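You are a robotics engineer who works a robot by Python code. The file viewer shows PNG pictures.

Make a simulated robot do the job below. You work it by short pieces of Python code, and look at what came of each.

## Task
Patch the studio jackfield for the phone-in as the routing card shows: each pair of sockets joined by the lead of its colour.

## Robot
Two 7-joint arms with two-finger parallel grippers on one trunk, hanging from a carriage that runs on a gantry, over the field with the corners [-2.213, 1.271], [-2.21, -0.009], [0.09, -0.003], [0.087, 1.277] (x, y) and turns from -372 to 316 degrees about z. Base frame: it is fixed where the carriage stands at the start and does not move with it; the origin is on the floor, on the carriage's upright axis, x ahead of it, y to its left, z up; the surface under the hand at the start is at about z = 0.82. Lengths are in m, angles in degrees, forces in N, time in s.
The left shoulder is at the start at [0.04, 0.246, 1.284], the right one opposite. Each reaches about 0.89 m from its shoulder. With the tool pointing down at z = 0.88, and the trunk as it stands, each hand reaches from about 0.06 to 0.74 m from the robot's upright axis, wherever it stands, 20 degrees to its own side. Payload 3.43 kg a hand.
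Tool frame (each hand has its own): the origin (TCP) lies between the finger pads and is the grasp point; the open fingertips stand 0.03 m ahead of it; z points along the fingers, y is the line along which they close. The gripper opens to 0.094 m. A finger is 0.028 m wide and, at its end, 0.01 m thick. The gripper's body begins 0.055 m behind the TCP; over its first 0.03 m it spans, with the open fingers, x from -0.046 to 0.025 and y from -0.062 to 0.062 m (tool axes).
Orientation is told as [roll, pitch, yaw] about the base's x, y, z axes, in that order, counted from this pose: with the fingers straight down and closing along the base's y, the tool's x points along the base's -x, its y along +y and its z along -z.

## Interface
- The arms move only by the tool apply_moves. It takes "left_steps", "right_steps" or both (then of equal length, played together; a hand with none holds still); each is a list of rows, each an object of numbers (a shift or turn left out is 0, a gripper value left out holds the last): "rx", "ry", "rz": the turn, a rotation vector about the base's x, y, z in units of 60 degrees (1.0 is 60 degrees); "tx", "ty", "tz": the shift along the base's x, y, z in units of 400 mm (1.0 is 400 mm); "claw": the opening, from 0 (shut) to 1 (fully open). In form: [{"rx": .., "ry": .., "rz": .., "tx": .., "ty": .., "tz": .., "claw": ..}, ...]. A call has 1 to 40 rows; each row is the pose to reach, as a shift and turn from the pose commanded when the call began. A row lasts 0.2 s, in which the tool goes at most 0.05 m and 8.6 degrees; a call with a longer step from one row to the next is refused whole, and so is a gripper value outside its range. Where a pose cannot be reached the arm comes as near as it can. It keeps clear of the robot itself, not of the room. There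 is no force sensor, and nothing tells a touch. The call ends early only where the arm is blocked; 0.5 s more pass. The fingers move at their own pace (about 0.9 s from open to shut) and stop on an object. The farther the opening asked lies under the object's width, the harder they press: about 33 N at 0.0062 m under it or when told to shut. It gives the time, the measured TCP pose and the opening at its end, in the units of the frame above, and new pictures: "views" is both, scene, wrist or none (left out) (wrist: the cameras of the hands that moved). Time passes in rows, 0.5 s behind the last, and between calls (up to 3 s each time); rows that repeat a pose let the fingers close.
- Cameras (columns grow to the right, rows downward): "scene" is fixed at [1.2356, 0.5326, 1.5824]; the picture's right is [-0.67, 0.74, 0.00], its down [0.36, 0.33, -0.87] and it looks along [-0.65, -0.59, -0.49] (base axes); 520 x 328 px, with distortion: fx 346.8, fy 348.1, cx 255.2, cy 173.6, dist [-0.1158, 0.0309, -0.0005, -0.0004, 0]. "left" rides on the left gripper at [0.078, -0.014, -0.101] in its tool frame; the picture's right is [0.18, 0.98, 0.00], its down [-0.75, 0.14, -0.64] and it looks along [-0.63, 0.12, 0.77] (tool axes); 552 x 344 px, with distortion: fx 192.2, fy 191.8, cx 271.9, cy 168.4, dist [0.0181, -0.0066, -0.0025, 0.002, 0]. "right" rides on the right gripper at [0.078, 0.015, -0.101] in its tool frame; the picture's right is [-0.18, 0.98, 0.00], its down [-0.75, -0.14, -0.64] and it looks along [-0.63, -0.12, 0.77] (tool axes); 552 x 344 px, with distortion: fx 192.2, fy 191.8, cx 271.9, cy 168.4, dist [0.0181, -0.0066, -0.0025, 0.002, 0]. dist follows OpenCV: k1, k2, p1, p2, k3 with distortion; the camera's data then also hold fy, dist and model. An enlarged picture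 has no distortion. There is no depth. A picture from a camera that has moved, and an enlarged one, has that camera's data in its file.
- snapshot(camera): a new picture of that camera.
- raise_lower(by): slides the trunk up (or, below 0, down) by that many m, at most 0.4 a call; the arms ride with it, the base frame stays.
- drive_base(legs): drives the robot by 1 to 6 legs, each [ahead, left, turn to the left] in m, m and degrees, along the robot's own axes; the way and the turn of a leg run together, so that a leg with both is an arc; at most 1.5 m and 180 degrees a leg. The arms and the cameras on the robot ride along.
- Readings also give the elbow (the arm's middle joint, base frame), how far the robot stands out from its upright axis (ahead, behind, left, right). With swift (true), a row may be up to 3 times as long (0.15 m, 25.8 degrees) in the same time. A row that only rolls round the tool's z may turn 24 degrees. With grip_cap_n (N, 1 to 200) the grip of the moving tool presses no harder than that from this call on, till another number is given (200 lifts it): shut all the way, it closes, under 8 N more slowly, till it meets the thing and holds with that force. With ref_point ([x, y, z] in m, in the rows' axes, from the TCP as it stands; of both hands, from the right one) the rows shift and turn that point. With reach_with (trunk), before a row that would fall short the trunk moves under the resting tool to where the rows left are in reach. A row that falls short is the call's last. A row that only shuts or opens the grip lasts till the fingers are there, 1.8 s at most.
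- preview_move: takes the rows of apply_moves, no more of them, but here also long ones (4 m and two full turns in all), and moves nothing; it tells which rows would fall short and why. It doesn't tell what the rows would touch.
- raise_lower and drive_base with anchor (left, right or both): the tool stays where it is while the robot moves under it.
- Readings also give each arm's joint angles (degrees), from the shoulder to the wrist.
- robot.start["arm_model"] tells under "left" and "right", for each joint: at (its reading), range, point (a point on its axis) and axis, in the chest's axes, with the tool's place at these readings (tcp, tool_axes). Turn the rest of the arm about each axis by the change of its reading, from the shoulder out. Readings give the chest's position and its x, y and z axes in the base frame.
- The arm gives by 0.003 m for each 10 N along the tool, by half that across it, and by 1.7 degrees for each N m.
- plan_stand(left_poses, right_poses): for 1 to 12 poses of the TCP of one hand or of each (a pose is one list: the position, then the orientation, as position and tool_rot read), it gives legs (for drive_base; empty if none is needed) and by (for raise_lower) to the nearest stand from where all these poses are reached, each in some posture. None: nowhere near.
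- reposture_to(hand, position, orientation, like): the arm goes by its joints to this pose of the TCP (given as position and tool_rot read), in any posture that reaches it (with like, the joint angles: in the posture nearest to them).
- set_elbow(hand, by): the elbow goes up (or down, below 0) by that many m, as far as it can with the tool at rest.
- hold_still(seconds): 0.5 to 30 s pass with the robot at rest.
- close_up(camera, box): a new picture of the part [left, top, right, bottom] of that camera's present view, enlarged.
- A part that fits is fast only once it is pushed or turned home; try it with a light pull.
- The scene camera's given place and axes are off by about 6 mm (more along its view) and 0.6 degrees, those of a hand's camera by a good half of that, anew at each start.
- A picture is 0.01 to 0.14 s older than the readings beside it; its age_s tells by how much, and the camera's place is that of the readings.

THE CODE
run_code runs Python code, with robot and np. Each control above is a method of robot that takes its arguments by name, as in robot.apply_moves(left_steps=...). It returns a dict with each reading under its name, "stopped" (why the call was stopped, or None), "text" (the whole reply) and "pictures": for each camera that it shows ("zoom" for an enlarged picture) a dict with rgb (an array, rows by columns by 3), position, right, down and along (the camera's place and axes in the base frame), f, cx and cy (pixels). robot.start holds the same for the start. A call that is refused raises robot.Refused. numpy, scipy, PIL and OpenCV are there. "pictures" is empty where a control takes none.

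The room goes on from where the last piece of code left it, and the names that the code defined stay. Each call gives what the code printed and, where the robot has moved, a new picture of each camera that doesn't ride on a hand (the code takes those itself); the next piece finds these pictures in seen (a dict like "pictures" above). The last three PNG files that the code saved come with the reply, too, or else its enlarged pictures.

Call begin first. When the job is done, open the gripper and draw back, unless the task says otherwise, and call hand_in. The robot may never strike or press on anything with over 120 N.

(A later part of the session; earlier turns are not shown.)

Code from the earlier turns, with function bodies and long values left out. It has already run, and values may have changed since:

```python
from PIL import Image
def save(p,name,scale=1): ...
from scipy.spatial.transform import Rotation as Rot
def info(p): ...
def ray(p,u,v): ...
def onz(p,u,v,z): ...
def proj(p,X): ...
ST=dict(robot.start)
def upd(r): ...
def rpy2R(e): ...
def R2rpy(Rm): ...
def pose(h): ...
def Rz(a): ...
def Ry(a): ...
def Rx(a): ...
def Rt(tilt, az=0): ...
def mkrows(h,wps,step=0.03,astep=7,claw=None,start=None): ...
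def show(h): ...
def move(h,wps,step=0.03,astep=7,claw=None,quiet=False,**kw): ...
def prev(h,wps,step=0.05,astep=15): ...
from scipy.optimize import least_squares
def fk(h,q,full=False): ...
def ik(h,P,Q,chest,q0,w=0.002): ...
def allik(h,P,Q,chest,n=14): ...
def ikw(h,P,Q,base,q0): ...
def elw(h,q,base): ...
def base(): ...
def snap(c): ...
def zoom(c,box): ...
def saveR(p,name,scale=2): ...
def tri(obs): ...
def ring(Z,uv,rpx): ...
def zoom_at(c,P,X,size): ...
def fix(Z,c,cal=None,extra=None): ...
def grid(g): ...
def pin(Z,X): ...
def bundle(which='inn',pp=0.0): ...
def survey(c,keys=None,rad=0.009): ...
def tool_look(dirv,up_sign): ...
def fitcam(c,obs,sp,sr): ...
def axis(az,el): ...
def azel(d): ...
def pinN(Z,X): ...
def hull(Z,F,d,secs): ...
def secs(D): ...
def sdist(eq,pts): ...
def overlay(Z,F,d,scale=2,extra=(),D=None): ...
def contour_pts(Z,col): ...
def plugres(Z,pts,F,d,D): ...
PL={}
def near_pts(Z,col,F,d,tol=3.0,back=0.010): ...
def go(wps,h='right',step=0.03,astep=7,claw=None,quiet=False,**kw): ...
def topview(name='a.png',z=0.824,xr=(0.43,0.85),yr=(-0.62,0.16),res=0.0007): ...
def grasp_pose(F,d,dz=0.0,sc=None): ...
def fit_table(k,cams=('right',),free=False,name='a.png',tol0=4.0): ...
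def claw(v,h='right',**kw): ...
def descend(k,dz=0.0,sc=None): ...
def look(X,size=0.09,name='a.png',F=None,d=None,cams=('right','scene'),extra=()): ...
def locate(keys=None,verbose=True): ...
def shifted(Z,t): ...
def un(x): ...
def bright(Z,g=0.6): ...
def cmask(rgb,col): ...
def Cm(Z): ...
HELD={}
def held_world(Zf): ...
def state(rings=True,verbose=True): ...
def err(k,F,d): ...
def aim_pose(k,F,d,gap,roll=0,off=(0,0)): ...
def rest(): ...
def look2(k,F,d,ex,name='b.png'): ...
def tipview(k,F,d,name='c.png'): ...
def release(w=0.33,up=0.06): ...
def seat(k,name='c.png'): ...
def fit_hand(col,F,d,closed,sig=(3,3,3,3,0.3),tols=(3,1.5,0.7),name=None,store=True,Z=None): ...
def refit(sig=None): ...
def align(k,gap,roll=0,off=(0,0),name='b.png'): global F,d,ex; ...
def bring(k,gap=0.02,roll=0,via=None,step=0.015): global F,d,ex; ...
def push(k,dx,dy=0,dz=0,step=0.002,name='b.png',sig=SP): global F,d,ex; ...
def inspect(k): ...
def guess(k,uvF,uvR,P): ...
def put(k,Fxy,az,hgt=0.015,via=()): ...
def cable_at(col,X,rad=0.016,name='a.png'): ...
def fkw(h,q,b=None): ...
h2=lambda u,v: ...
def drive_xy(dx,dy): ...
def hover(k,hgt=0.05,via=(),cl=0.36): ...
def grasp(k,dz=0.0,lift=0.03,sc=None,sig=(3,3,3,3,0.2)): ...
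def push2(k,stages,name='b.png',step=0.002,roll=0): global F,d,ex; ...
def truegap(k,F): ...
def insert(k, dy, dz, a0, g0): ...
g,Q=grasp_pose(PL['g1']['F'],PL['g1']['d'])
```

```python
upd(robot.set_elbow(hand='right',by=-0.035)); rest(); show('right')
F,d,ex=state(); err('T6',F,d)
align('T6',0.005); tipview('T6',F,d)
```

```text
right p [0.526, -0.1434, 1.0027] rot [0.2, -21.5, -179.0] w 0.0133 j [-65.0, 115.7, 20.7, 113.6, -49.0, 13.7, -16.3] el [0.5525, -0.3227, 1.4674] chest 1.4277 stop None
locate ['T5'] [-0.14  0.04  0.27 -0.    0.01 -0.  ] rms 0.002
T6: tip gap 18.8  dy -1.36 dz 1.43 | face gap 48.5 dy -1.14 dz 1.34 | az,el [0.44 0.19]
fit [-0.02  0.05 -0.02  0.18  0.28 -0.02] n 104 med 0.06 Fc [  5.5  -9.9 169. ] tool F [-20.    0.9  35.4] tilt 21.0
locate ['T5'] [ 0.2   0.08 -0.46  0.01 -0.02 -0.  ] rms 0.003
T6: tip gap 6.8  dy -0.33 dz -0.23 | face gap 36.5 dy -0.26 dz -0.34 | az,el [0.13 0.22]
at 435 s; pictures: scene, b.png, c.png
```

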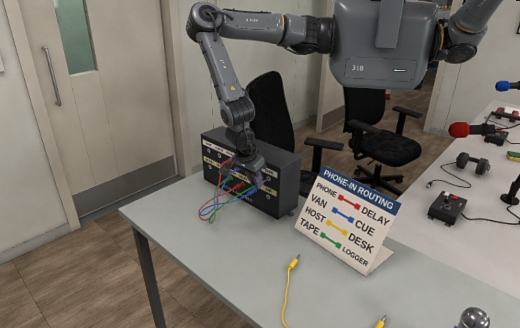

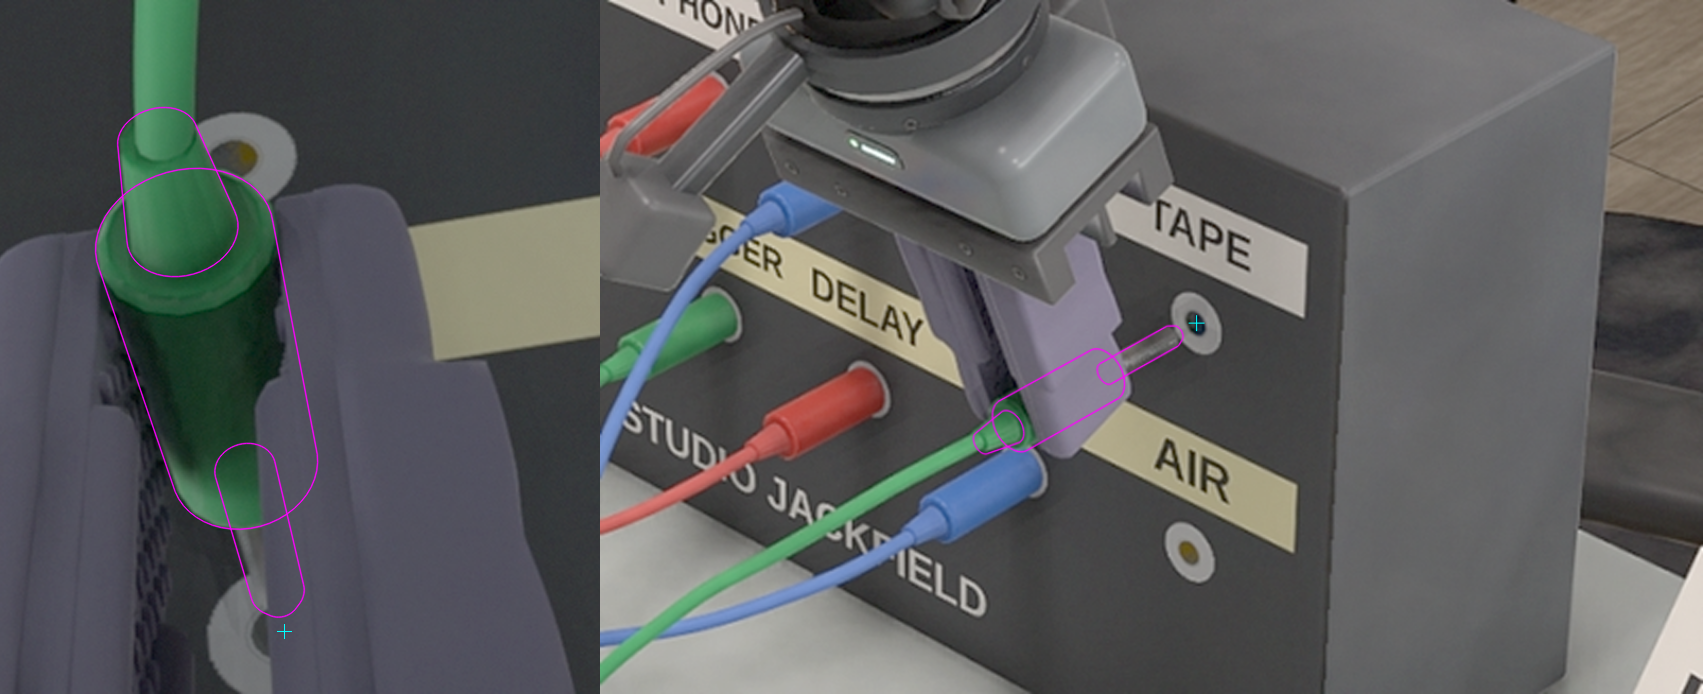

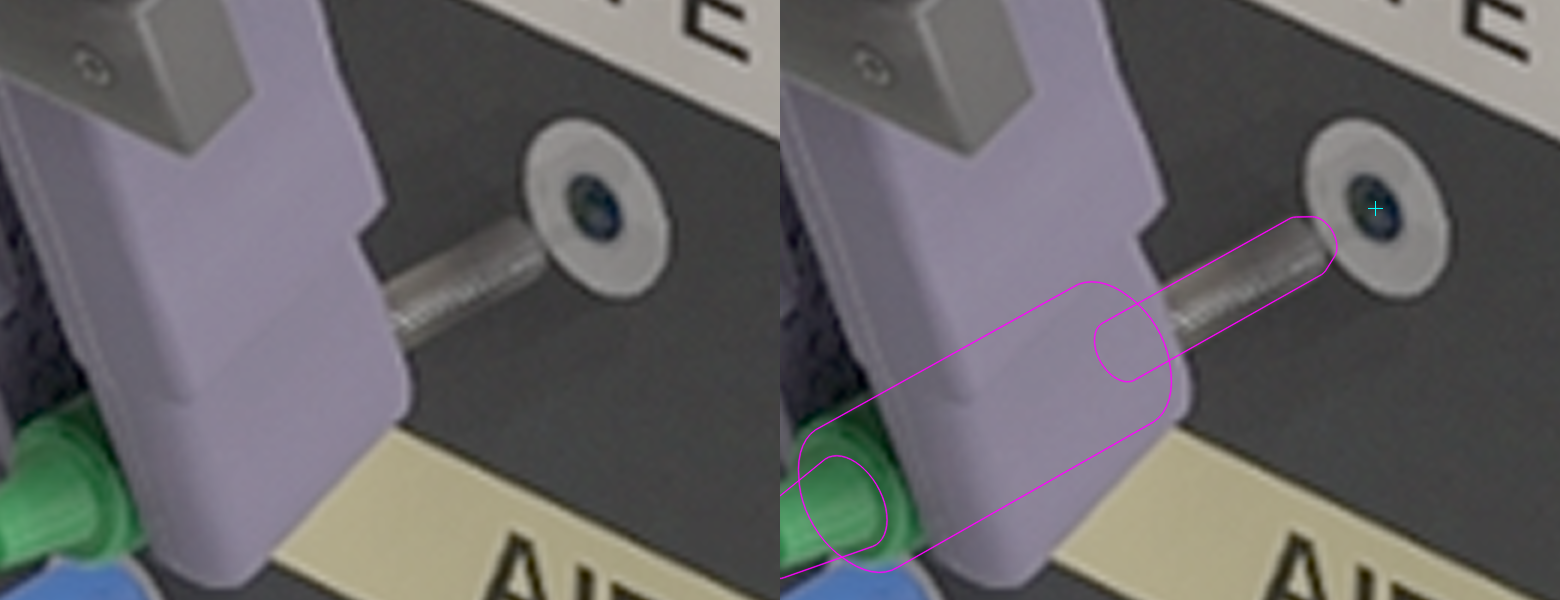

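```python
show('right'); p,Q=pose('right')
r=prev('right',[(p+[-0.025,0,0],Q),(p+[-0.05,0,-0.001],Ry(2.5)@Q)],0.004,1)
if 'every row is in reach' in r['text']:
    ok=insert('T6',0.3,0.2,0.5,36.4); print(ok); show('right')
    if ok: release(); inspect('T6')
```

```text
right p [0.5135, -0.1419, 1.002] rot [0.0, -21.2, -179.5] w 0.0133 j [-63.3, 117.1, 16.5, 116.1, -45.1, 12.3, -14.0] el [0.5502, -0.3147, 1.4743] chest 1.4287 stop None
every row is in reach
fit [ 0.22  0.1   0.    0.02 -0.61  0.01] n 100 med 0.05 Fc [  5.7 -10.  169.3] tool F [-19.9   1.   36.3] tilt 21.4
T6: tip gap -8.7  dy 0.38 dz -0.42 | face gap 21.0 dy 0.42 dz -0.64 | az,el [0.08 0.43]
   real gap 22.04 [0.4984, -0.1416, 1.0016] [-0.1, -21.8, -179.5]
fit [ 0.02  0.08  0.    0.25  0.43 -0.04] n 100 med 0.05 Fc [  5.9  -9.9 169.2] tool F [-20.2   0.6  38.5] tilt 21.1
T6: tip gap -28.7  dy -0.11 dz -0.29 | face gap 1.0 dy 0.15 dz -1.04 | az,el [0.52 1.44]
   real gap 2.74 [0.4803, -0.1407, 1.0021] [0.1, -22.5, -179.3]
cmd -2
fit [-0.3  -0.02 -0.   -0.04  0.48 -0.2 ] n 110 med 0.08 Fc [  5.8  -9.8 168.8] tool F [-20.9  -0.4  35.1] tilt 20.5
T6: tip gap -31.5  dy 0.14 dz 0.43 | face gap -1.8 dy 0.36 dz -0.23 | az,el [0.43 1.27]
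   real gap -1.47 [0.476, -0.1419, 1.0009] [0.1, -21.8, -179.4]
cmd -12 gap -1.472411482929925
fit [-0.04 -0.02  0.01  0.09  0.44 -0.25] n 108 med 0.08 Fc [  5.8  -9.7 168.7] tool F [-20.5  -0.4  34.5] tilt 20.0
T6: tip gap -30.9  dy 0.22 dz 1.24 | face gap -1.2 dy 0.48 dz 0.26 | az,el [0.51 1.9 ]
   real gap -1.64 [0.4761, -0.1421, 1.0009] [-0.4, -21.9, -179.3]
fit [-0.03 -0.02  0.   -0.05  0.03 -0.27] n 110 med 0.07 Fc [  5.8  -9.7 168.7] tool F [-21.2   0.8  34.8] tilt 20.0
T6: tip gap -31.7  dy 0.04 dz 0.58 | face gap -2.0 dy 0.23 dz -0.28 | az,el [0.37 1.64]
   real gap -1.55 [0.476, -0.1422, 1.0011] [-0.2, -21.7, -179.4]
True
right p [0.476, -0.1422, 1.0011] rot [-0.2, -21.7, -179.4] w 0.0133 j [-62.2, 117.7, 12.7, 121.9, -41.5, 8.4, -10.8] el [0.5485, -0.3123, 1.4814] chest 1.4296 stop None
locate ['B1', 'T1', 'T2'] [-0.5  -0.13 -0.02  0.05 -0.02  0.02] rms 0.022
at 451 s; pictures: scene, b.png, a.png, c.png
```

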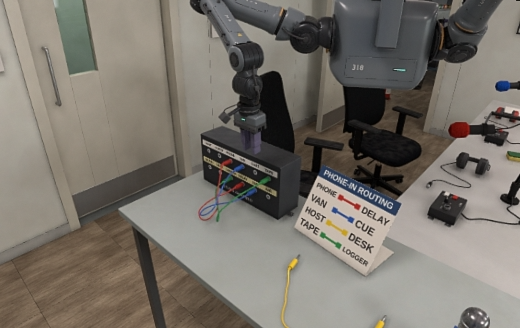

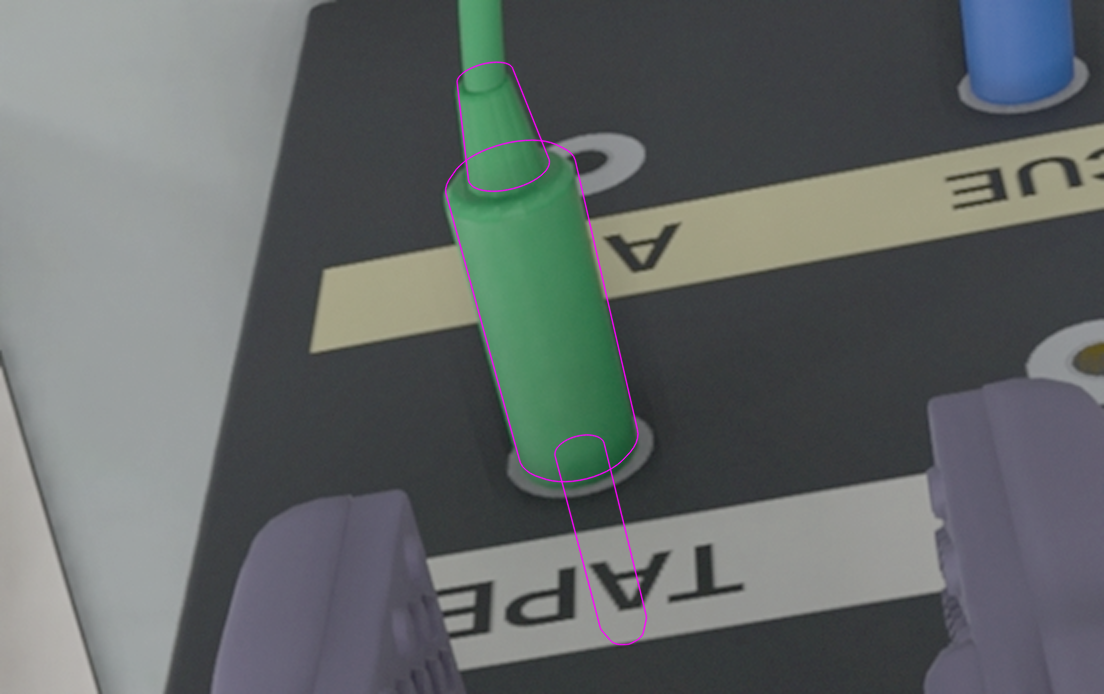

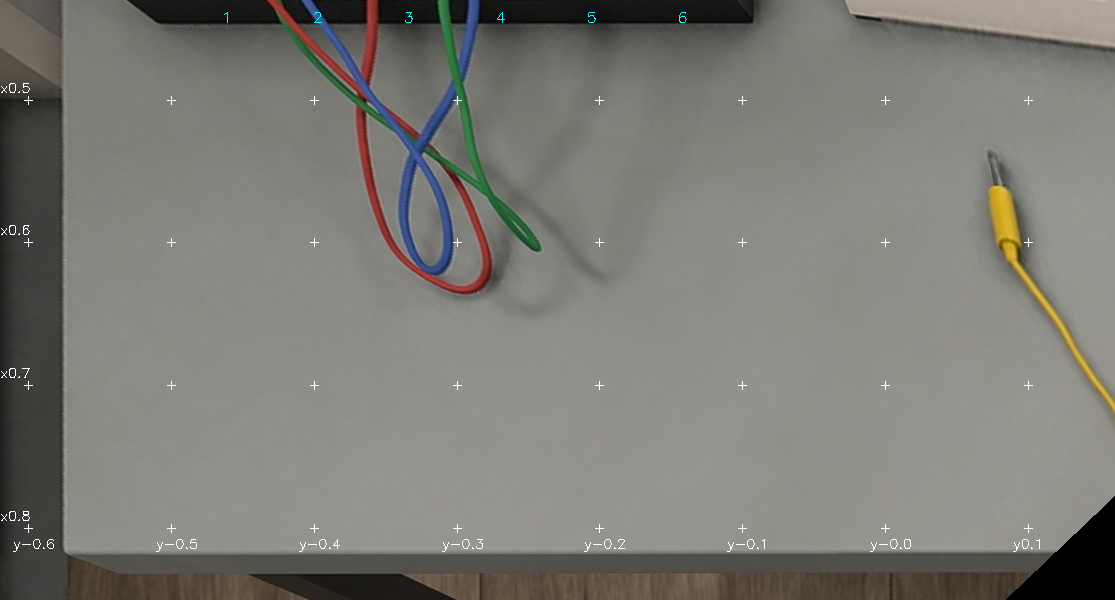

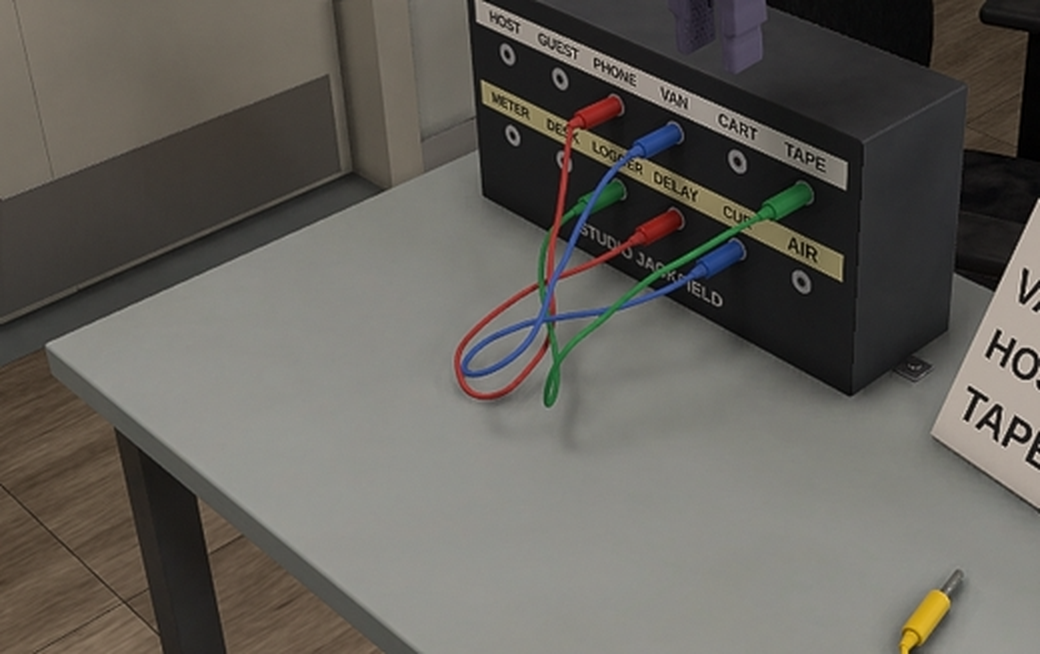

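```python
show('right')
PL['yA']=dict(col='yellow',F=np.array([0.567,0.085,0.8287]),d=axis(7,0))
fit_table('yA',('scene',),tol0=6)
g,Q=grasp_pose(PL['yA']['F'],PL['yA']['d'])
print(ikw('right',g,Q,base(),[50,50,-90,80,-60,0,-20]),ikw('right',[0.60,0.0,1.0],Rt(15,5),base(),[50,50,-90,80,-60,0,-20]))
prev('right',[([0.60,-0.10,1.10],Rt(8,0)),([0.60,0.05,0.97],Rt(15,5)),(g+[0,0,0.035],Q),(g,Q)],0.03,7);
```

```text
right p [0.5124, -0.1642, 1.1257] rot [-0.1, -5.0, -180.0] w 0.0314 j [-7.3, 112.4, -16.6, 138.8, -58.2, 2.7, -8.3] el [0.4704, -0.3987, 1.5475] chest 1.4296 stop None
yA F [0.5698 0.0833 0.8287] az,el [10.3  0. ] moved mm [ 2.8 -1.7  0. ] med 0.7 [71]
(array([  65.9736,   18.6686, -115.9182,   43.1581,  -63.1682,   24.7038,  -36.2079]), np.float64(0.0001579825495957153), np.float64(20.831771168669363)) (array([  85.5646,   50.9454, -115.2339,   93.784 ,  -66.0122,    9.7172,  -17.4972]), np.float64(8.719154304413654e-05), np.float64(17.987758742921955))
right hand would fall short: row 9, 10, 11, 12, 13, 14, 15, 16 (row 9: joint 1, 2 at its end (1 is at the shoulder); short by 0.013 m and 1.0 degrees; another posture of the arm reaches the last pose; with reach_with the robot looks for a place from which the rows are in reach)
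at 451 s; pictures: scene, a.png
```

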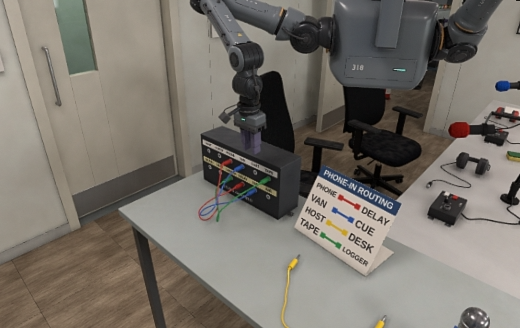

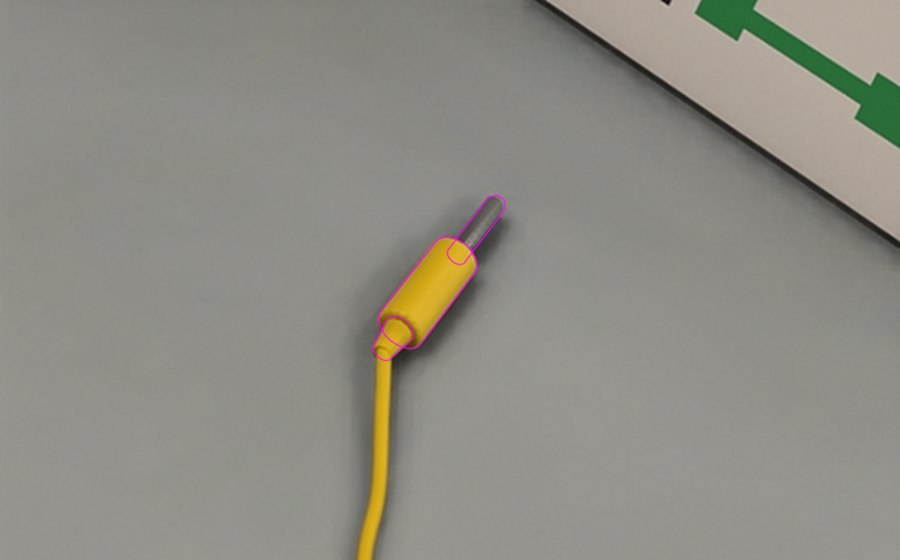

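```python
go([([0.57,-0.20,1.13],Rt(5,0)),([0.60,-0.27,1.10],Rt(12,5))])
drive_xy(0,0.35)
hover('yA',0.035,[(g+[0,0,0.12],Q)],0.36); fit_table('yA',('right',))
```

```text
right p [0.5987, -0.267, 1.0999] rot [0.3, -12.2, -174.8] w 0.0314 j [-9.5, 112.9, -26.4, 112.6, -56.3, 17.5, -39.4] el [0.4707, -0.3956, 1.5438] chest 1.4296 stop None
[0.0741, 0.3659, 35.3] [0.0747, 0.3669, 1.4289] None
right p [0.6027, 0.0897, 0.8897] rot [-0.1, -22.1, -169.6] w 0.0339 j [43.5, 69.3, -84.1, 72.5, -68.9, 6.2, -64.3] el [0.5139, 0.0034, 1.325] chest 1.4318 stop None
yA F [0.5709 0.0834 0.8287] az,el [10.6 -0. ] moved mm [1.1 0.1 0. ] med 0.55 [167]
at 460 s; pictures: scene, a.png
```

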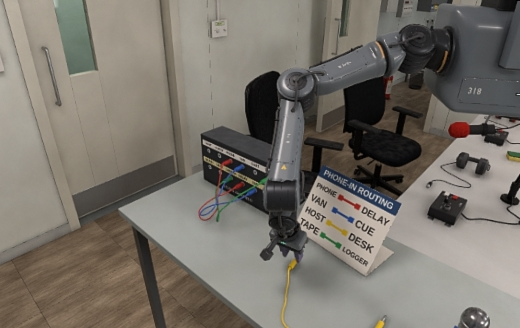

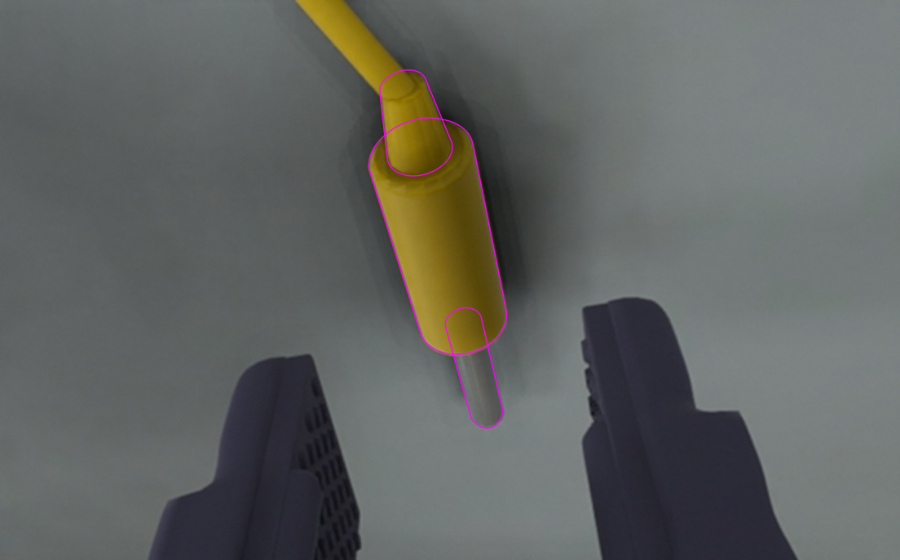

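```python
grasp('yA')
go([([0.60,0.0,0.89],Rt(22,40)),([0.63,-0.06,0.89],Rt(22,55)),([0.69,-0.11,0.89],Rt(22,60))],step=0.008,astep=3); rest()
saveR(snap('scene'),'c.png',2)
```

```text
right p [0.6044, 0.0879, 0.8536] rot [-0.2, -22.1, -169.1] w 0.0339 j [41.5, 64.3, -85.4, 64.8, -65.9, 7.2, -67.4] el [0.5139, 0.0241, 1.3019] chest 1.4317 stop None
target [0.6024 0.0893 0.8559]
fit [ 0.46 -1.64 -0.66  0.22  0.3  -0.01] n 403 med 0.14 Fc [  4.3  -9.1 170.1] tool F [-22.3  -3.1  36.5] tilt 21.8
trim [-1.3  1.5  0.6]
fit [ 0.52  1.41  0.18  0.    0.29 -0.01] n 411 med 0.14 Fc [  5.8 -10.6 169.7] tool F [-21.8   1.5  37.5] tilt 21.5
width 0.0134
fit [ 0.02  0.17  0.09 -0.15 -0.11  0.07] n 94 med 0.05 Fc [  6.  -10.6 169.7] tool F [-21.9   1.6  37.5] tilt 21.6
fit [ 0.03 -0.07  0.04  0.02  0.46 -0.17] n 103 med 0.04 Fc [  5.9 -10.4 169.6] tool F [-21.5   1.2  35.7] tilt 21.2
right p [0.6912, -0.1107, 0.8916] rot [0.6, -22.1, -120.5] w 0.0134 j [45.5, 66.9, -94.6, 41.1, -60.9, 4.9, -134.4] el [0.516, 0.0126, 1.3171] chest 1.4317 stop None
at 475 s; pictures: scene, a.png, c.png
```

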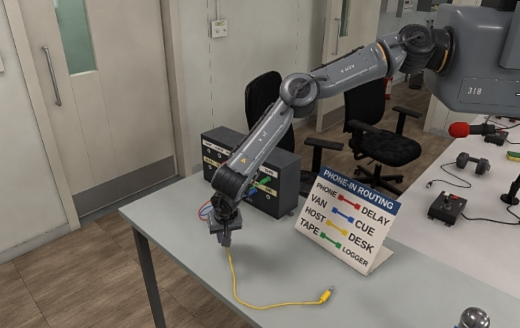

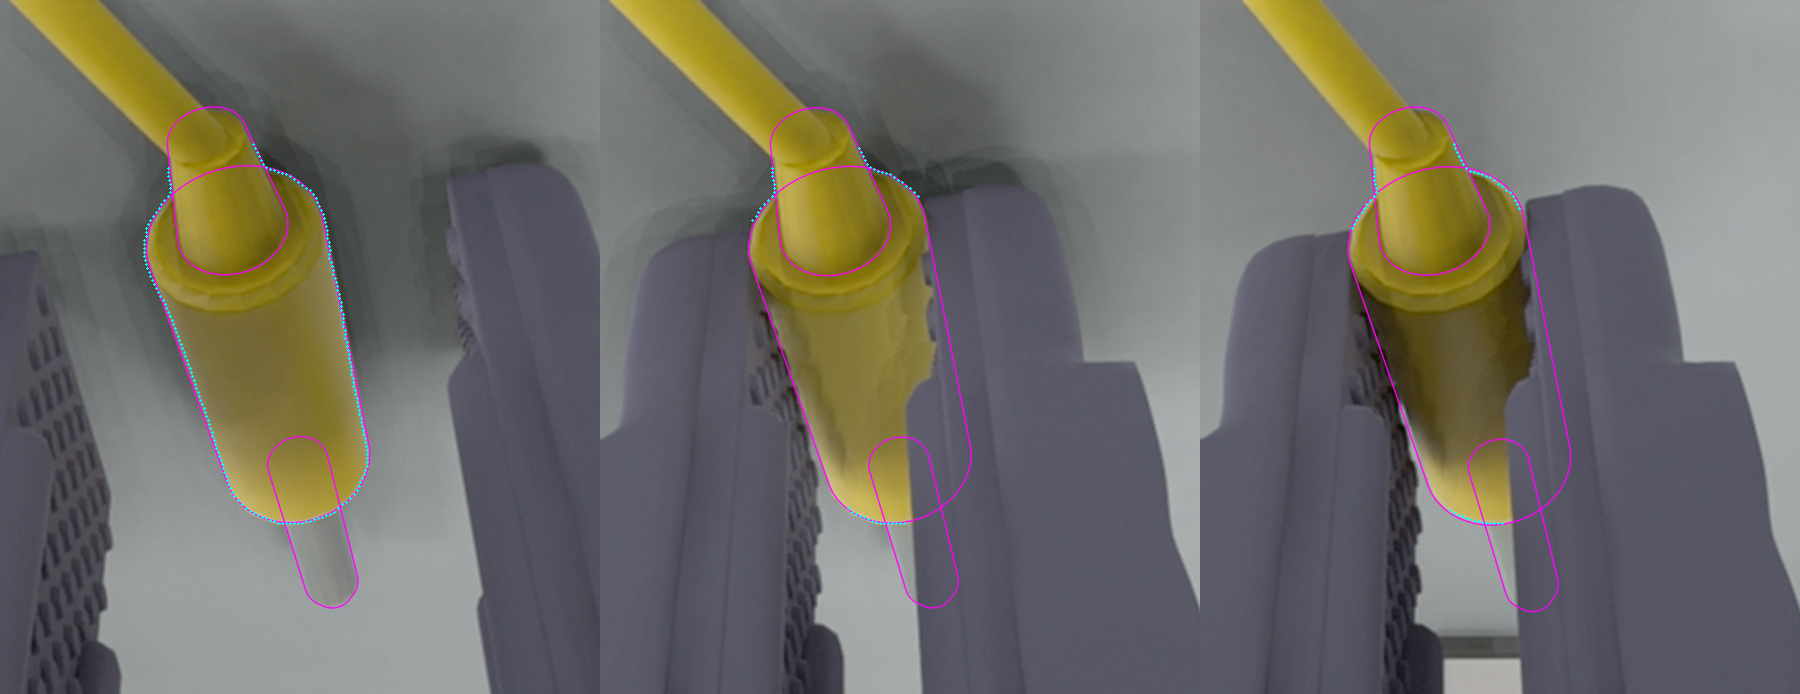

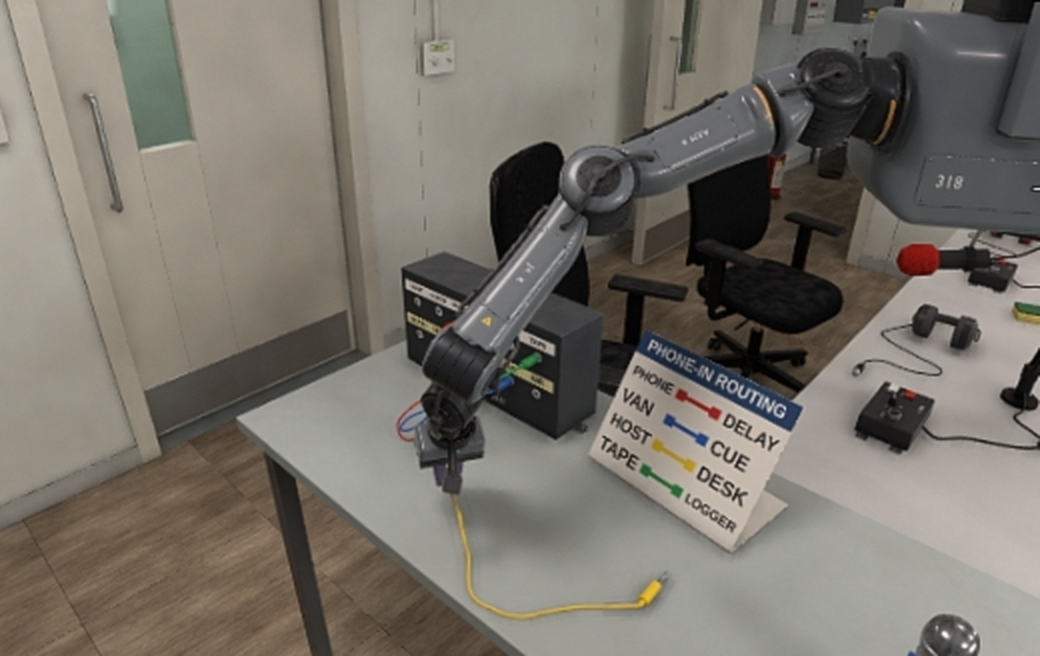

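```python
go([([0.695,-0.10,0.945],Rt(22,65))],step=0.01,astep=3)
drive_xy(0.002,-0.17); rest(); saveR(snap('scene'),'a.png',2)
drive_xy(0.0,-0.185); rest(); show('right'); saveR(snap('scene'),'b.png',2)
```

```text
right p [0.6952, -0.1009, 0.9441] rot [-0.3, -22.1, -114.7] w 0.0134 j [51.5, 76.0, -92.8, 55.7, -66.4, -1.9, -136.5] el [0.5078, -0.018, 1.362] chest 1.4317 stop None
[0.0733, 0.1956, 35.6] [0.0773, 0.1947, 1.4316] None
[0.075, 0.0145, 35.6] [0.0747, 0.0181, 1.4331] None
right p [0.6938, -0.4511, 0.9446] rot [-0.3, -22.0, -114.5] w 0.013 j [51.4, 76.0, -92.8, 55.7, -66.3, -1.9, -136.5] el [0.5092, -0.3714, 1.3617] chest 1.4331 stop None
at 481 s; pictures: scene, a.png, b.png
```

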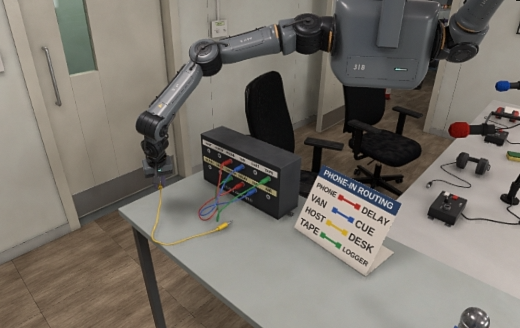

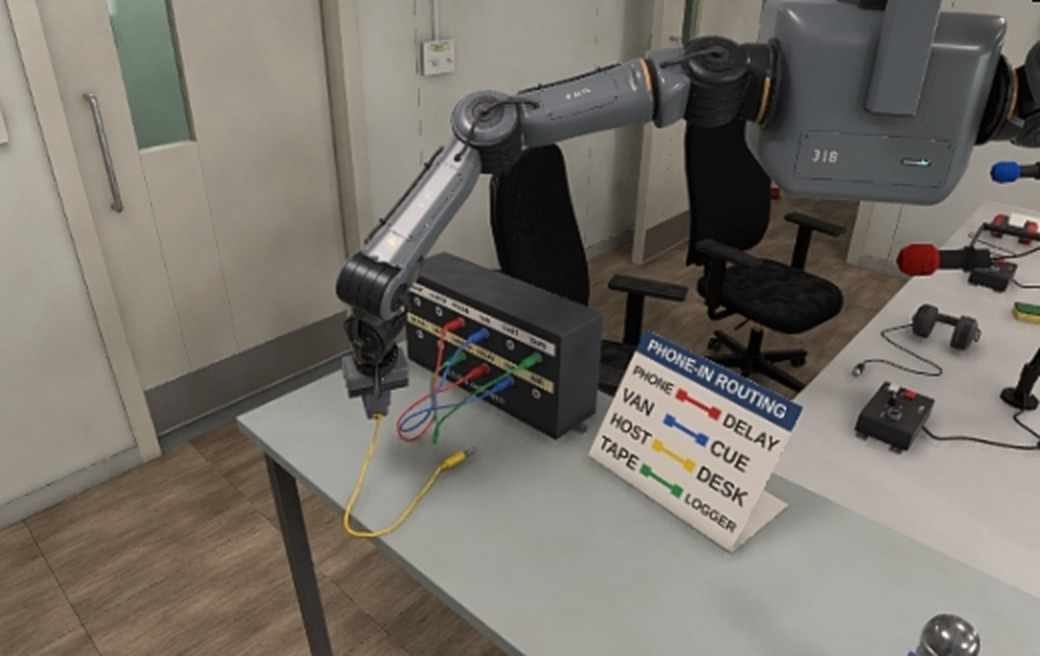

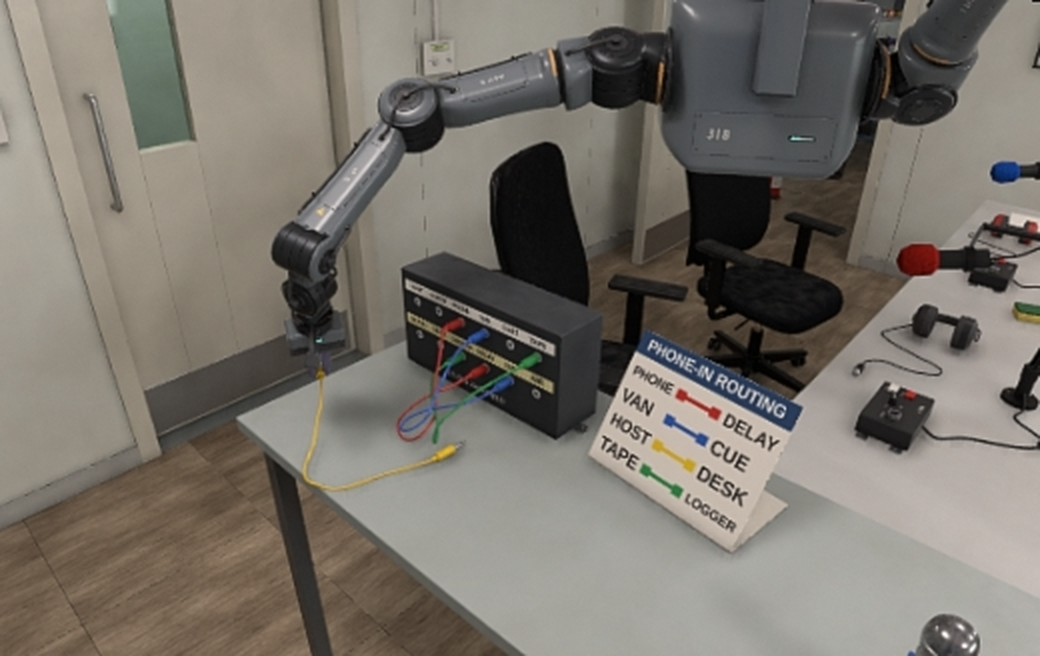

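```python
refit((0.5,0.5,0.5,0.7,3.0)); Image.fromarray(HELD['im']).save('a.png'); topview('b.png')
prev('right',[([0.70,-0.38,1.05],Rt(18,60)),([0.68,-0.30,1.13],Rt(10,60)),([0.68,-0.28,1.19],Rt(8,60))],0.02,5);
```

```text
fit [-0.05  0.    0.04  0.09  0.76 -0.31] n 102 med 0.05 Fc [  6.  -10.1 169.4] tool F [-21.6   0.3  36.9] tilt 20.4
right hand would fall short: row 10, 11, 12, 13, 14, 15, 16, 17 (row 10: joint 3, 5 at its end (1 is at the shoulder); short by 0.008 m and 1.0 degrees; another posture of the arm reaches the last pose; with reach_with the robot looks for a place from which the rows are in reach)
at 481 s; pictures: scene, a.png, b.png
```

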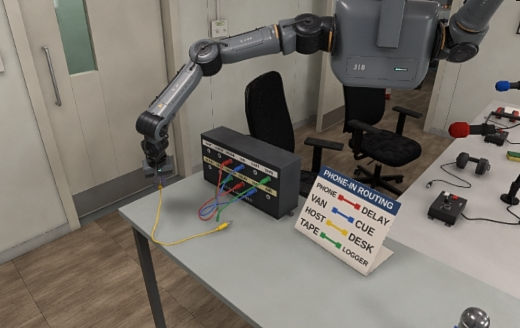

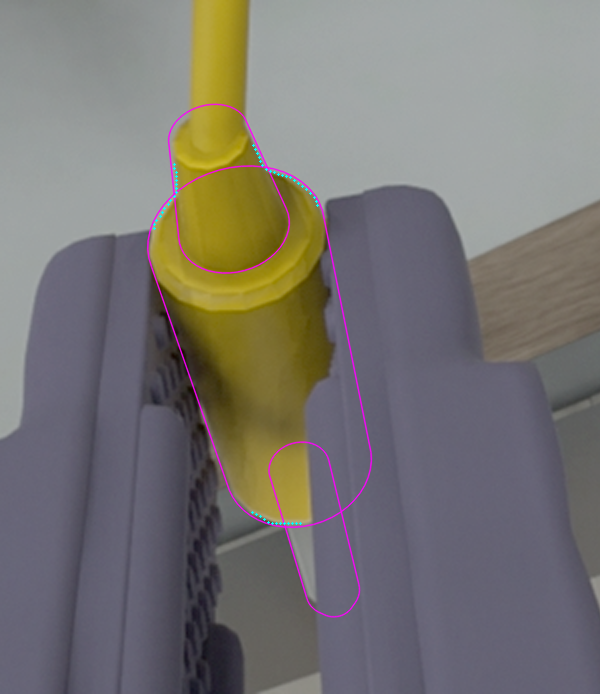

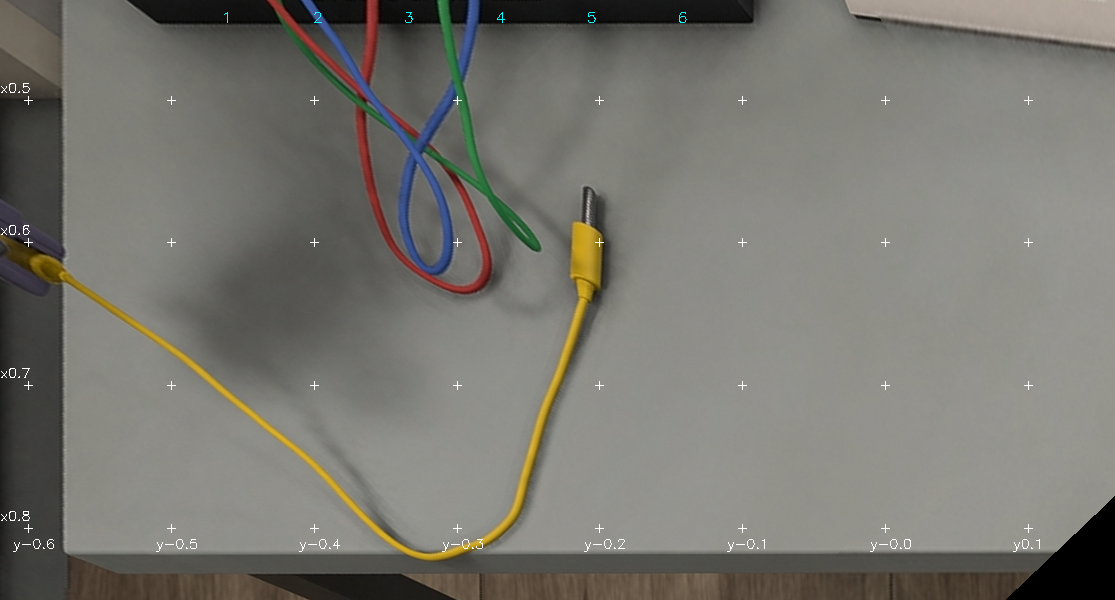

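```python
q0=np.array(ST['right_joint angles']); print(q0)
for tgt,Qt in (([0.74,-0.38,1.08],Rt(8,50)),([0.76,-0.33,1.12],Rt(5,50))):
    q,e,mg=ikw('right',tgt,Qt,base(),[-10,105,-25,90,-60,20,-100]); print(tgt,q.round(0),round(e,4),round(mg),elw('right',q,base()).round(2))
    for s_ in np.linspace(0,1,6):
        P_,Q_=fkw('right',q0+(q-q0)*s_); print('    ',P_.round(3),Q_[:,2].round(2))
for tgt in ([0.76,-0.25,1.19],[0.73,-0.15,1.19],[0.73,-0.10,1.19]):
    print(tgt,ikw('right',tgt,Rt(5,50),base(),[-10,105,-25,90,-60,20,-100]))
```

```text
[  51.4   76.   -92.8   55.7  -66.3   -1.9 -136.5]
[0.74, -0.38, 1.08] [ -40.  115.  -13.   77.  -47.   28. -100.] 0.0002 26 [ 0.52 -0.35  1.52]
     [ 0.694 -0.45   0.946] [-0.16 -0.34 -0.93]
     [ 0.66  -0.492  0.954] [-0.17 -0.25 -0.95]
     [ 0.658 -0.522  0.993] [-0.13 -0.21 -0.97]
     [ 0.683 -0.52   1.043] [-0.08 -0.19 -0.98]
     [ 0.719 -0.473  1.079] [-0.05 -0.16 -0.99]
     [ 0.74 -0.38  1.08] [-0.09 -0.11 -0.99]
[0.76, -0.33, 1.12] [-36. 119. -10.  81. -49.  29. -96.] 0.0001 28 [ 0.52 -0.33  1.54]
     [ 0.694 -0.45   0.946] [-0.16 -0.34 -0.93]
     [ 0.665 -0.489  0.961] [-0.16 -0.24 -0.96]
     [ 0.671 -0.513  1.009] [-0.11 -0.18 -0.98]
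     [ 0.703 -0.502  1.069] [-0.04 -0.16 -0.99]
     [ 0.742 -0.44   1.114] [-0.01 -0.12 -0.99]
     [ 0.76 -0.33  1.12] [-0.06 -0.07 -1.  ]
[0.76, -0.25, 1.19] (array([-31.3188, 125.9415,  -4.7025,  87.4407, -55.411 ,  31.9954, -89.107 ]), np.float64(0.00012414932121000092), np.float64(21.058521019221658))
[0.73, -0.15, 1.19] (array([-36.2582, 129.0828,   8.3115,  96.4153, -57.5299,  28.1136, -75.3574]), np.float64(0.00015116614673357442), np.float64(17.91724918813665))
[0.73, -0.1, 1.19] (array([-42.3551, 132.7047,  16.0164,  95.1379, -57.9119,  28.8354, -70.2809]), np.float64(0.0001939961047709037), np.float64(14.295334076167677))
at 481 s; pictures: none, as the robot has not moved
```

```python
go([([0.71,-0.33,0.96],Rt(20,60))],step=0.008,astep=3)
drive_xy(0,0.25); rest(); show('right'); saveR(snap('scene'),'a.png',2)
```

```text
right p [0.71, -0.3296, 0.9602] rot [0.2, -20.4, -120.0] w 0.013 j [57.2, 70.1, -87.8, 62.5, -76.7, -7.5, -120.8] el [0.5295, -0.3407, 1.3551] chest 1.4331 stop None
[0.0787, 0.2703, 35.9] [0.0764, 0.2691, 1.4323] None
right p [0.7126, -0.0761, 0.9588] rot [0.1, -20.3, -119.7] w 0.013 j [57.2, 70.1, -87.8, 62.4, -76.7, -7.4, -120.8] el [0.5308, -0.0841, 1.3563] chest 1.4323 stop None
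at 488 s; pictures: scene, a.png
```

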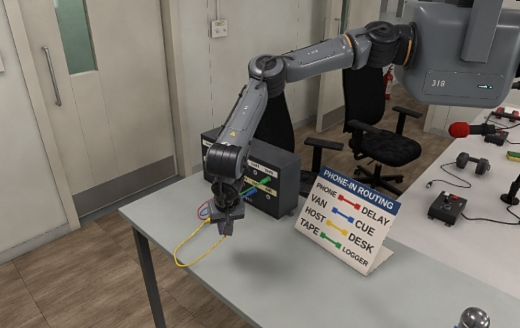

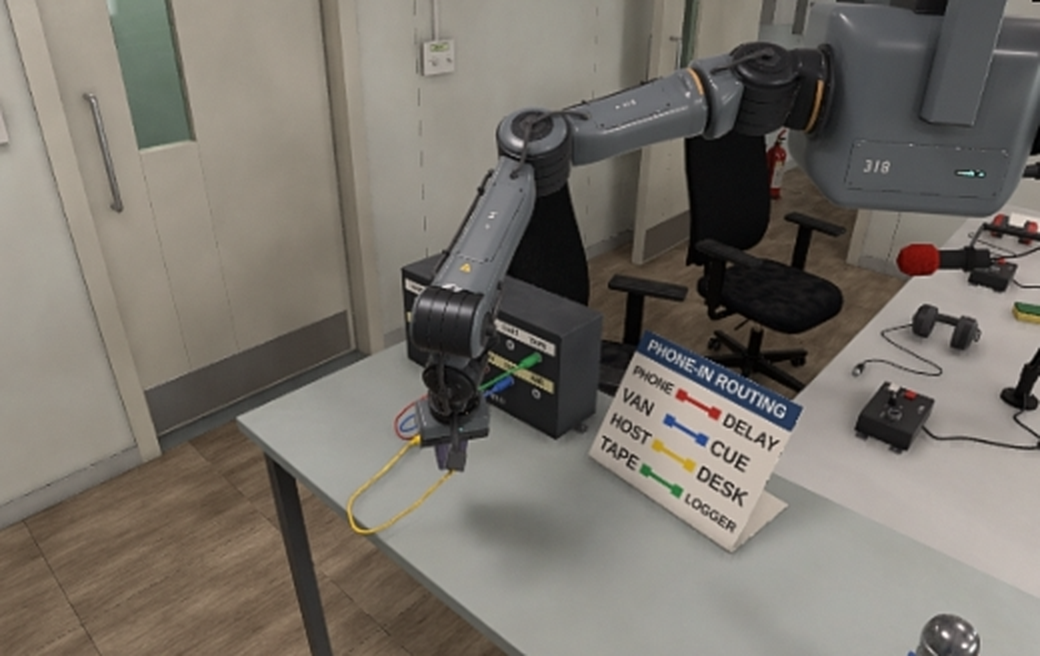

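```python
saveR(zoom('scene',[165,185,250,275]),'a.png',2); saveR(snap('right'),'b.png',2)
Pr=fix(snap('right'),'right'); saveR(zoom_at('right',Pr,np.array([0.63,-0.26,0.83]),0.16),'c.png',2)
```

```text
at 488 s; pictures: a.png, b.png, c.png
```

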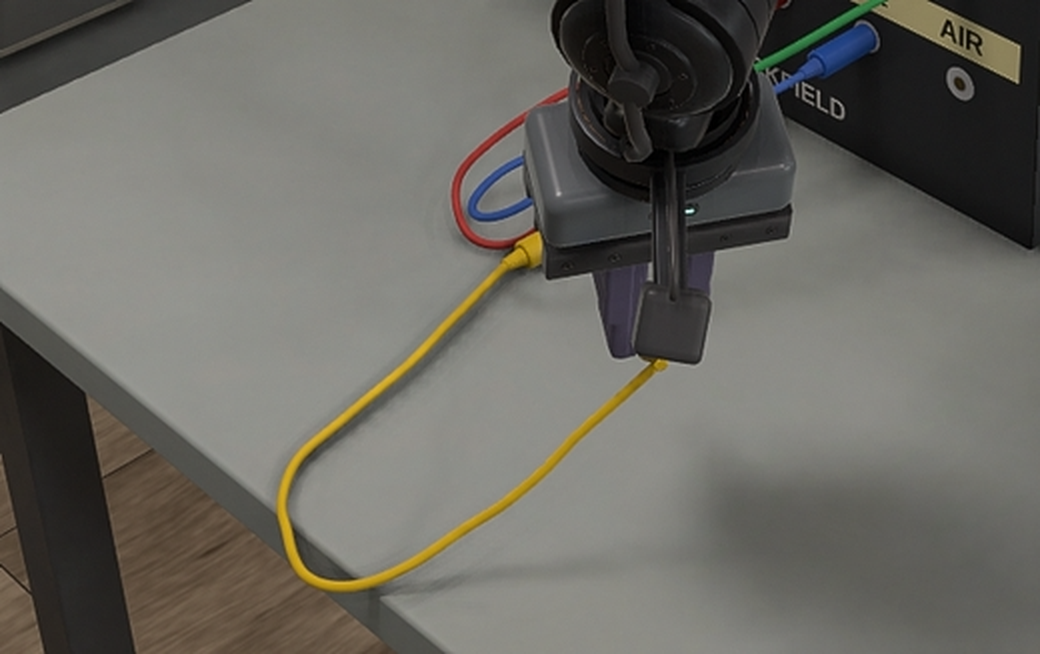

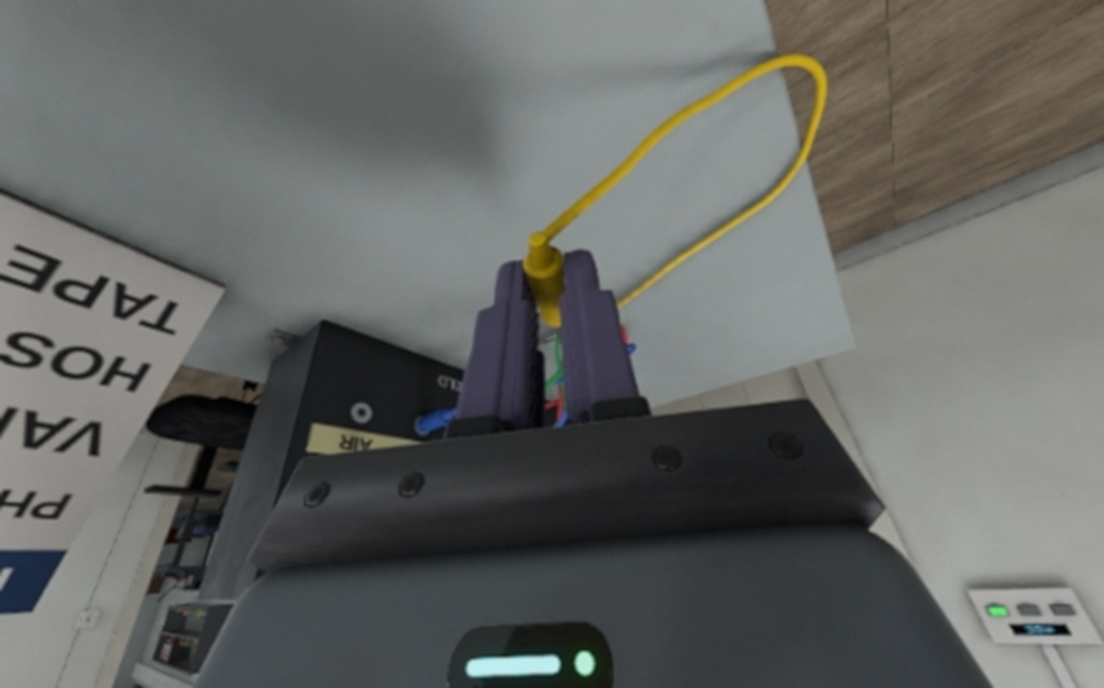

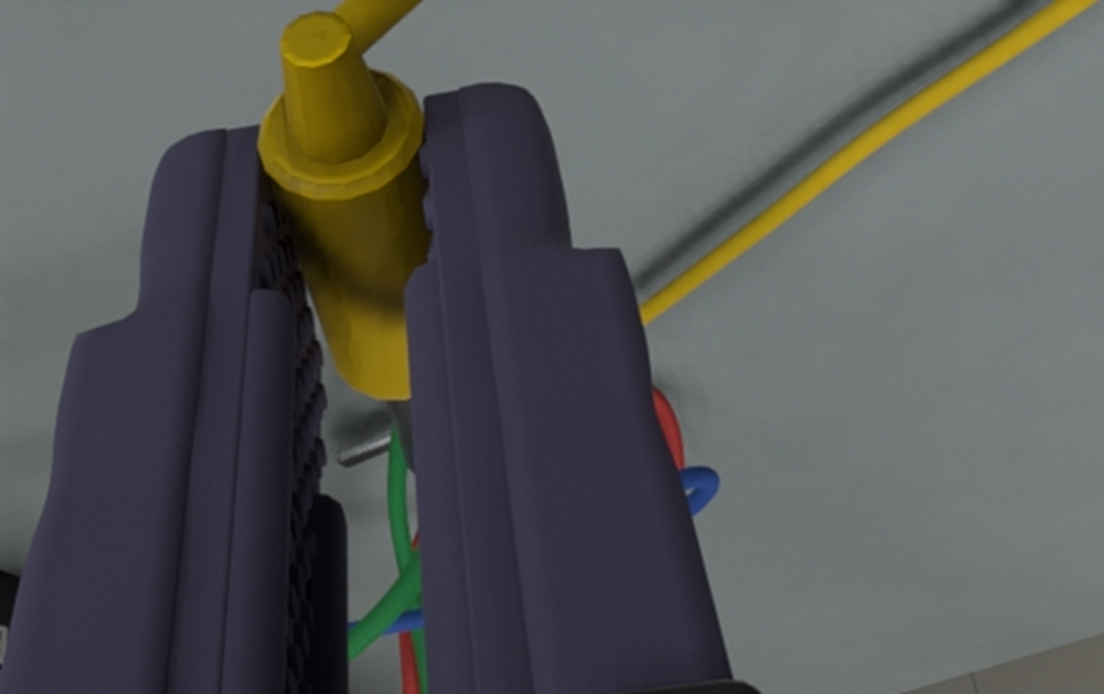

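```python
drive_xy(-0.002,0.13); upd(robot.raise_lower(by=0.05)); show('right')
q0=np.array(ST['right_joint angles']); b=base()
tgt=[0.76,b[1]-0.33,b[3]-0.37]; Qt=Rt(8,40)
q,e,mg=ikw('right',tgt,Qt,b,[-10,105,-25,90,-60,20,-100]); print(tgt,q.round(0),round(e,4),round(mg))
for s_ in np.linspace(0,1,6): print('    ',fkw('right',q0+(q-q0)*s_)[0].round(3))
r=upd(robot.reposture_to(hand='right',position=[float(v) for v in tgt],orientation=[float(v) for v in R2rpy(Qt)],like=[float(v) for v in q])); show('right')
rest(); saveR(snap('scene'),'a.png',2)
```

```text
[0.0776, 0.3979, 36.0] [0.0773, 0.3995, 1.4315] None
right p [0.7134, 0.056, 1.01] rot [0.0, -20.4, -119.6] w 0.013 j [57.2, 70.1, -87.9, 62.5, -76.7, -7.4, -120.8] el [0.5339, 0.0457, 1.4046] chest 1.4823 stop None
[0.76, 0.0695, 1.1122999999999998] [-53. 120.  -3.  77. -42.  31. -81.] 0.0003 13
     [0.714 0.057 1.01 ]
     [ 0.67  -0.022  1.   ]
     [ 0.667 -0.089  1.041]
     [ 0.701 -0.107  1.102]
     [ 0.748 -0.052  1.138]
     [0.76  0.069 1.112]
Traceback (most recent call last):
  File "code97", line 7, in <module>
    r=upd(robot.reposture_to(hand='right',position=[float(v) for v in tgt],orientation=[float(v) for v in R2rpy(Qt)],like=[float(v) for v in q])); show('right')
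          ~~~~~~~~~~~~~~~~~~^^^^^^^^^^^^^^^^^^^^^^^^^^^^^^^^^^^^^^^^^^^^^^^^^^^^^^^^^^^^^^^^^^^^^^^^^^^^^^^^^^^^^^^^^^^^^^^^^^^^^^^^^^^^^^^^^^^^
Refused: it found no way there; nothing moved
at 490 s; pictures: scene
```

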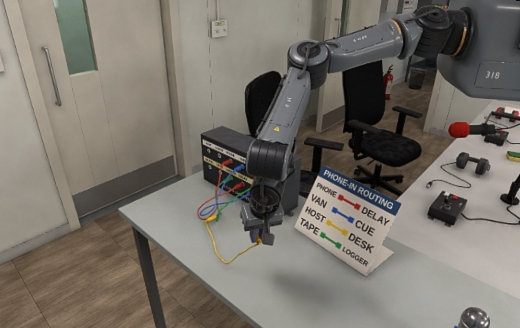

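```python
def ikfix(P_,Q_,j1,q0,b=None):
    b=b or base(); B=Rz(b[2]); Pl=B.T@(np.array(P_)-[b[0],b[1],b[3]]); Ql=B.T@Q_
    def res(x):
        p_,Qq=fk('right',np.r_[j1,x]); return np.r_[(p_-Pl)*10,Rot.from_matrix(Qq@Ql.T).as_rotvec()*3]
    s=least_squares(res,q0[1:],x_scale=50); return np.r_[j1,s.x],np.linalg.norm(s.fun)
for P_,Q_ in (([0.73,0.056,1.01],Rt(0,40)),([0.73,0.056,1.08],Rt(-5,40))):
    q=q0.copy(); print(P_)
    for j1 in (55,40,25,10,-5,-20,-35):
        q,e=ikfix(P_,Q_,j1,q); print('   ',q.round(0),round(e,3),elw('right',q,base()).round(3))
```

```text
[0.73, 0.056, 1.01]
    [  55.   82.  -90.   72.  -55.    6. -102.] 0.0 [ 0.5   -0.006  1.437]
    [  40.   81.  -72.   71.  -58.    3. -104.] 0.0 [ 0.495 -0.009  1.427]
    [  25.   80.  -53.   70.  -61.    0. -107.] 0.0 [ 0.489 -0.012  1.414]
    [  10.   76.  -30.   69.  -67.   -6. -112.] 0.0 [ 0.479 -0.014  1.392]
    [  -5.   66.    2.   68.  -76.  -21. -120.] 0.084 [ 0.451 -0.016  1.344]
    [ -20.   77.   -0.   78.  -64.   -8. -110.] 0.283 [ 0.449 -0.041  1.398]
    [-35.  89.  -2.  84. -50.   3. -99.] 0.366 [ 0.471 -0.037  1.461]
[0.73, 0.056, 1.08]
    [  55.   92.  -82.   83.  -58.    5. -101.] 0.0 [ 0.469 -0.039  1.473]
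    [  40.   92.  -68.   84.  -57.    5. -100.] 0.0 [ 0.47  -0.039  1.476]
    [  25.   92.  -54.   84.  -57.    6. -100.] 0.0 [ 0.471 -0.038  1.478]
    [ 10.  93. -40.  84. -55.   7. -99.] 0.0 [ 0.472 -0.036  1.483]
    [ -5.  94. -27.  84. -53.   8. -98.] 0.0 [ 0.476 -0.034  1.491]
    [-20.  99. -19.  86. -47.  11. -93.] 0.0 [ 0.485 -0.023  1.512]
    [-35. 112. -21.  88. -27.  18. -80.] 0.0 [0.513 0.019 1.56 ]
at 490 s; pictures: none, as the robot has not moved
```

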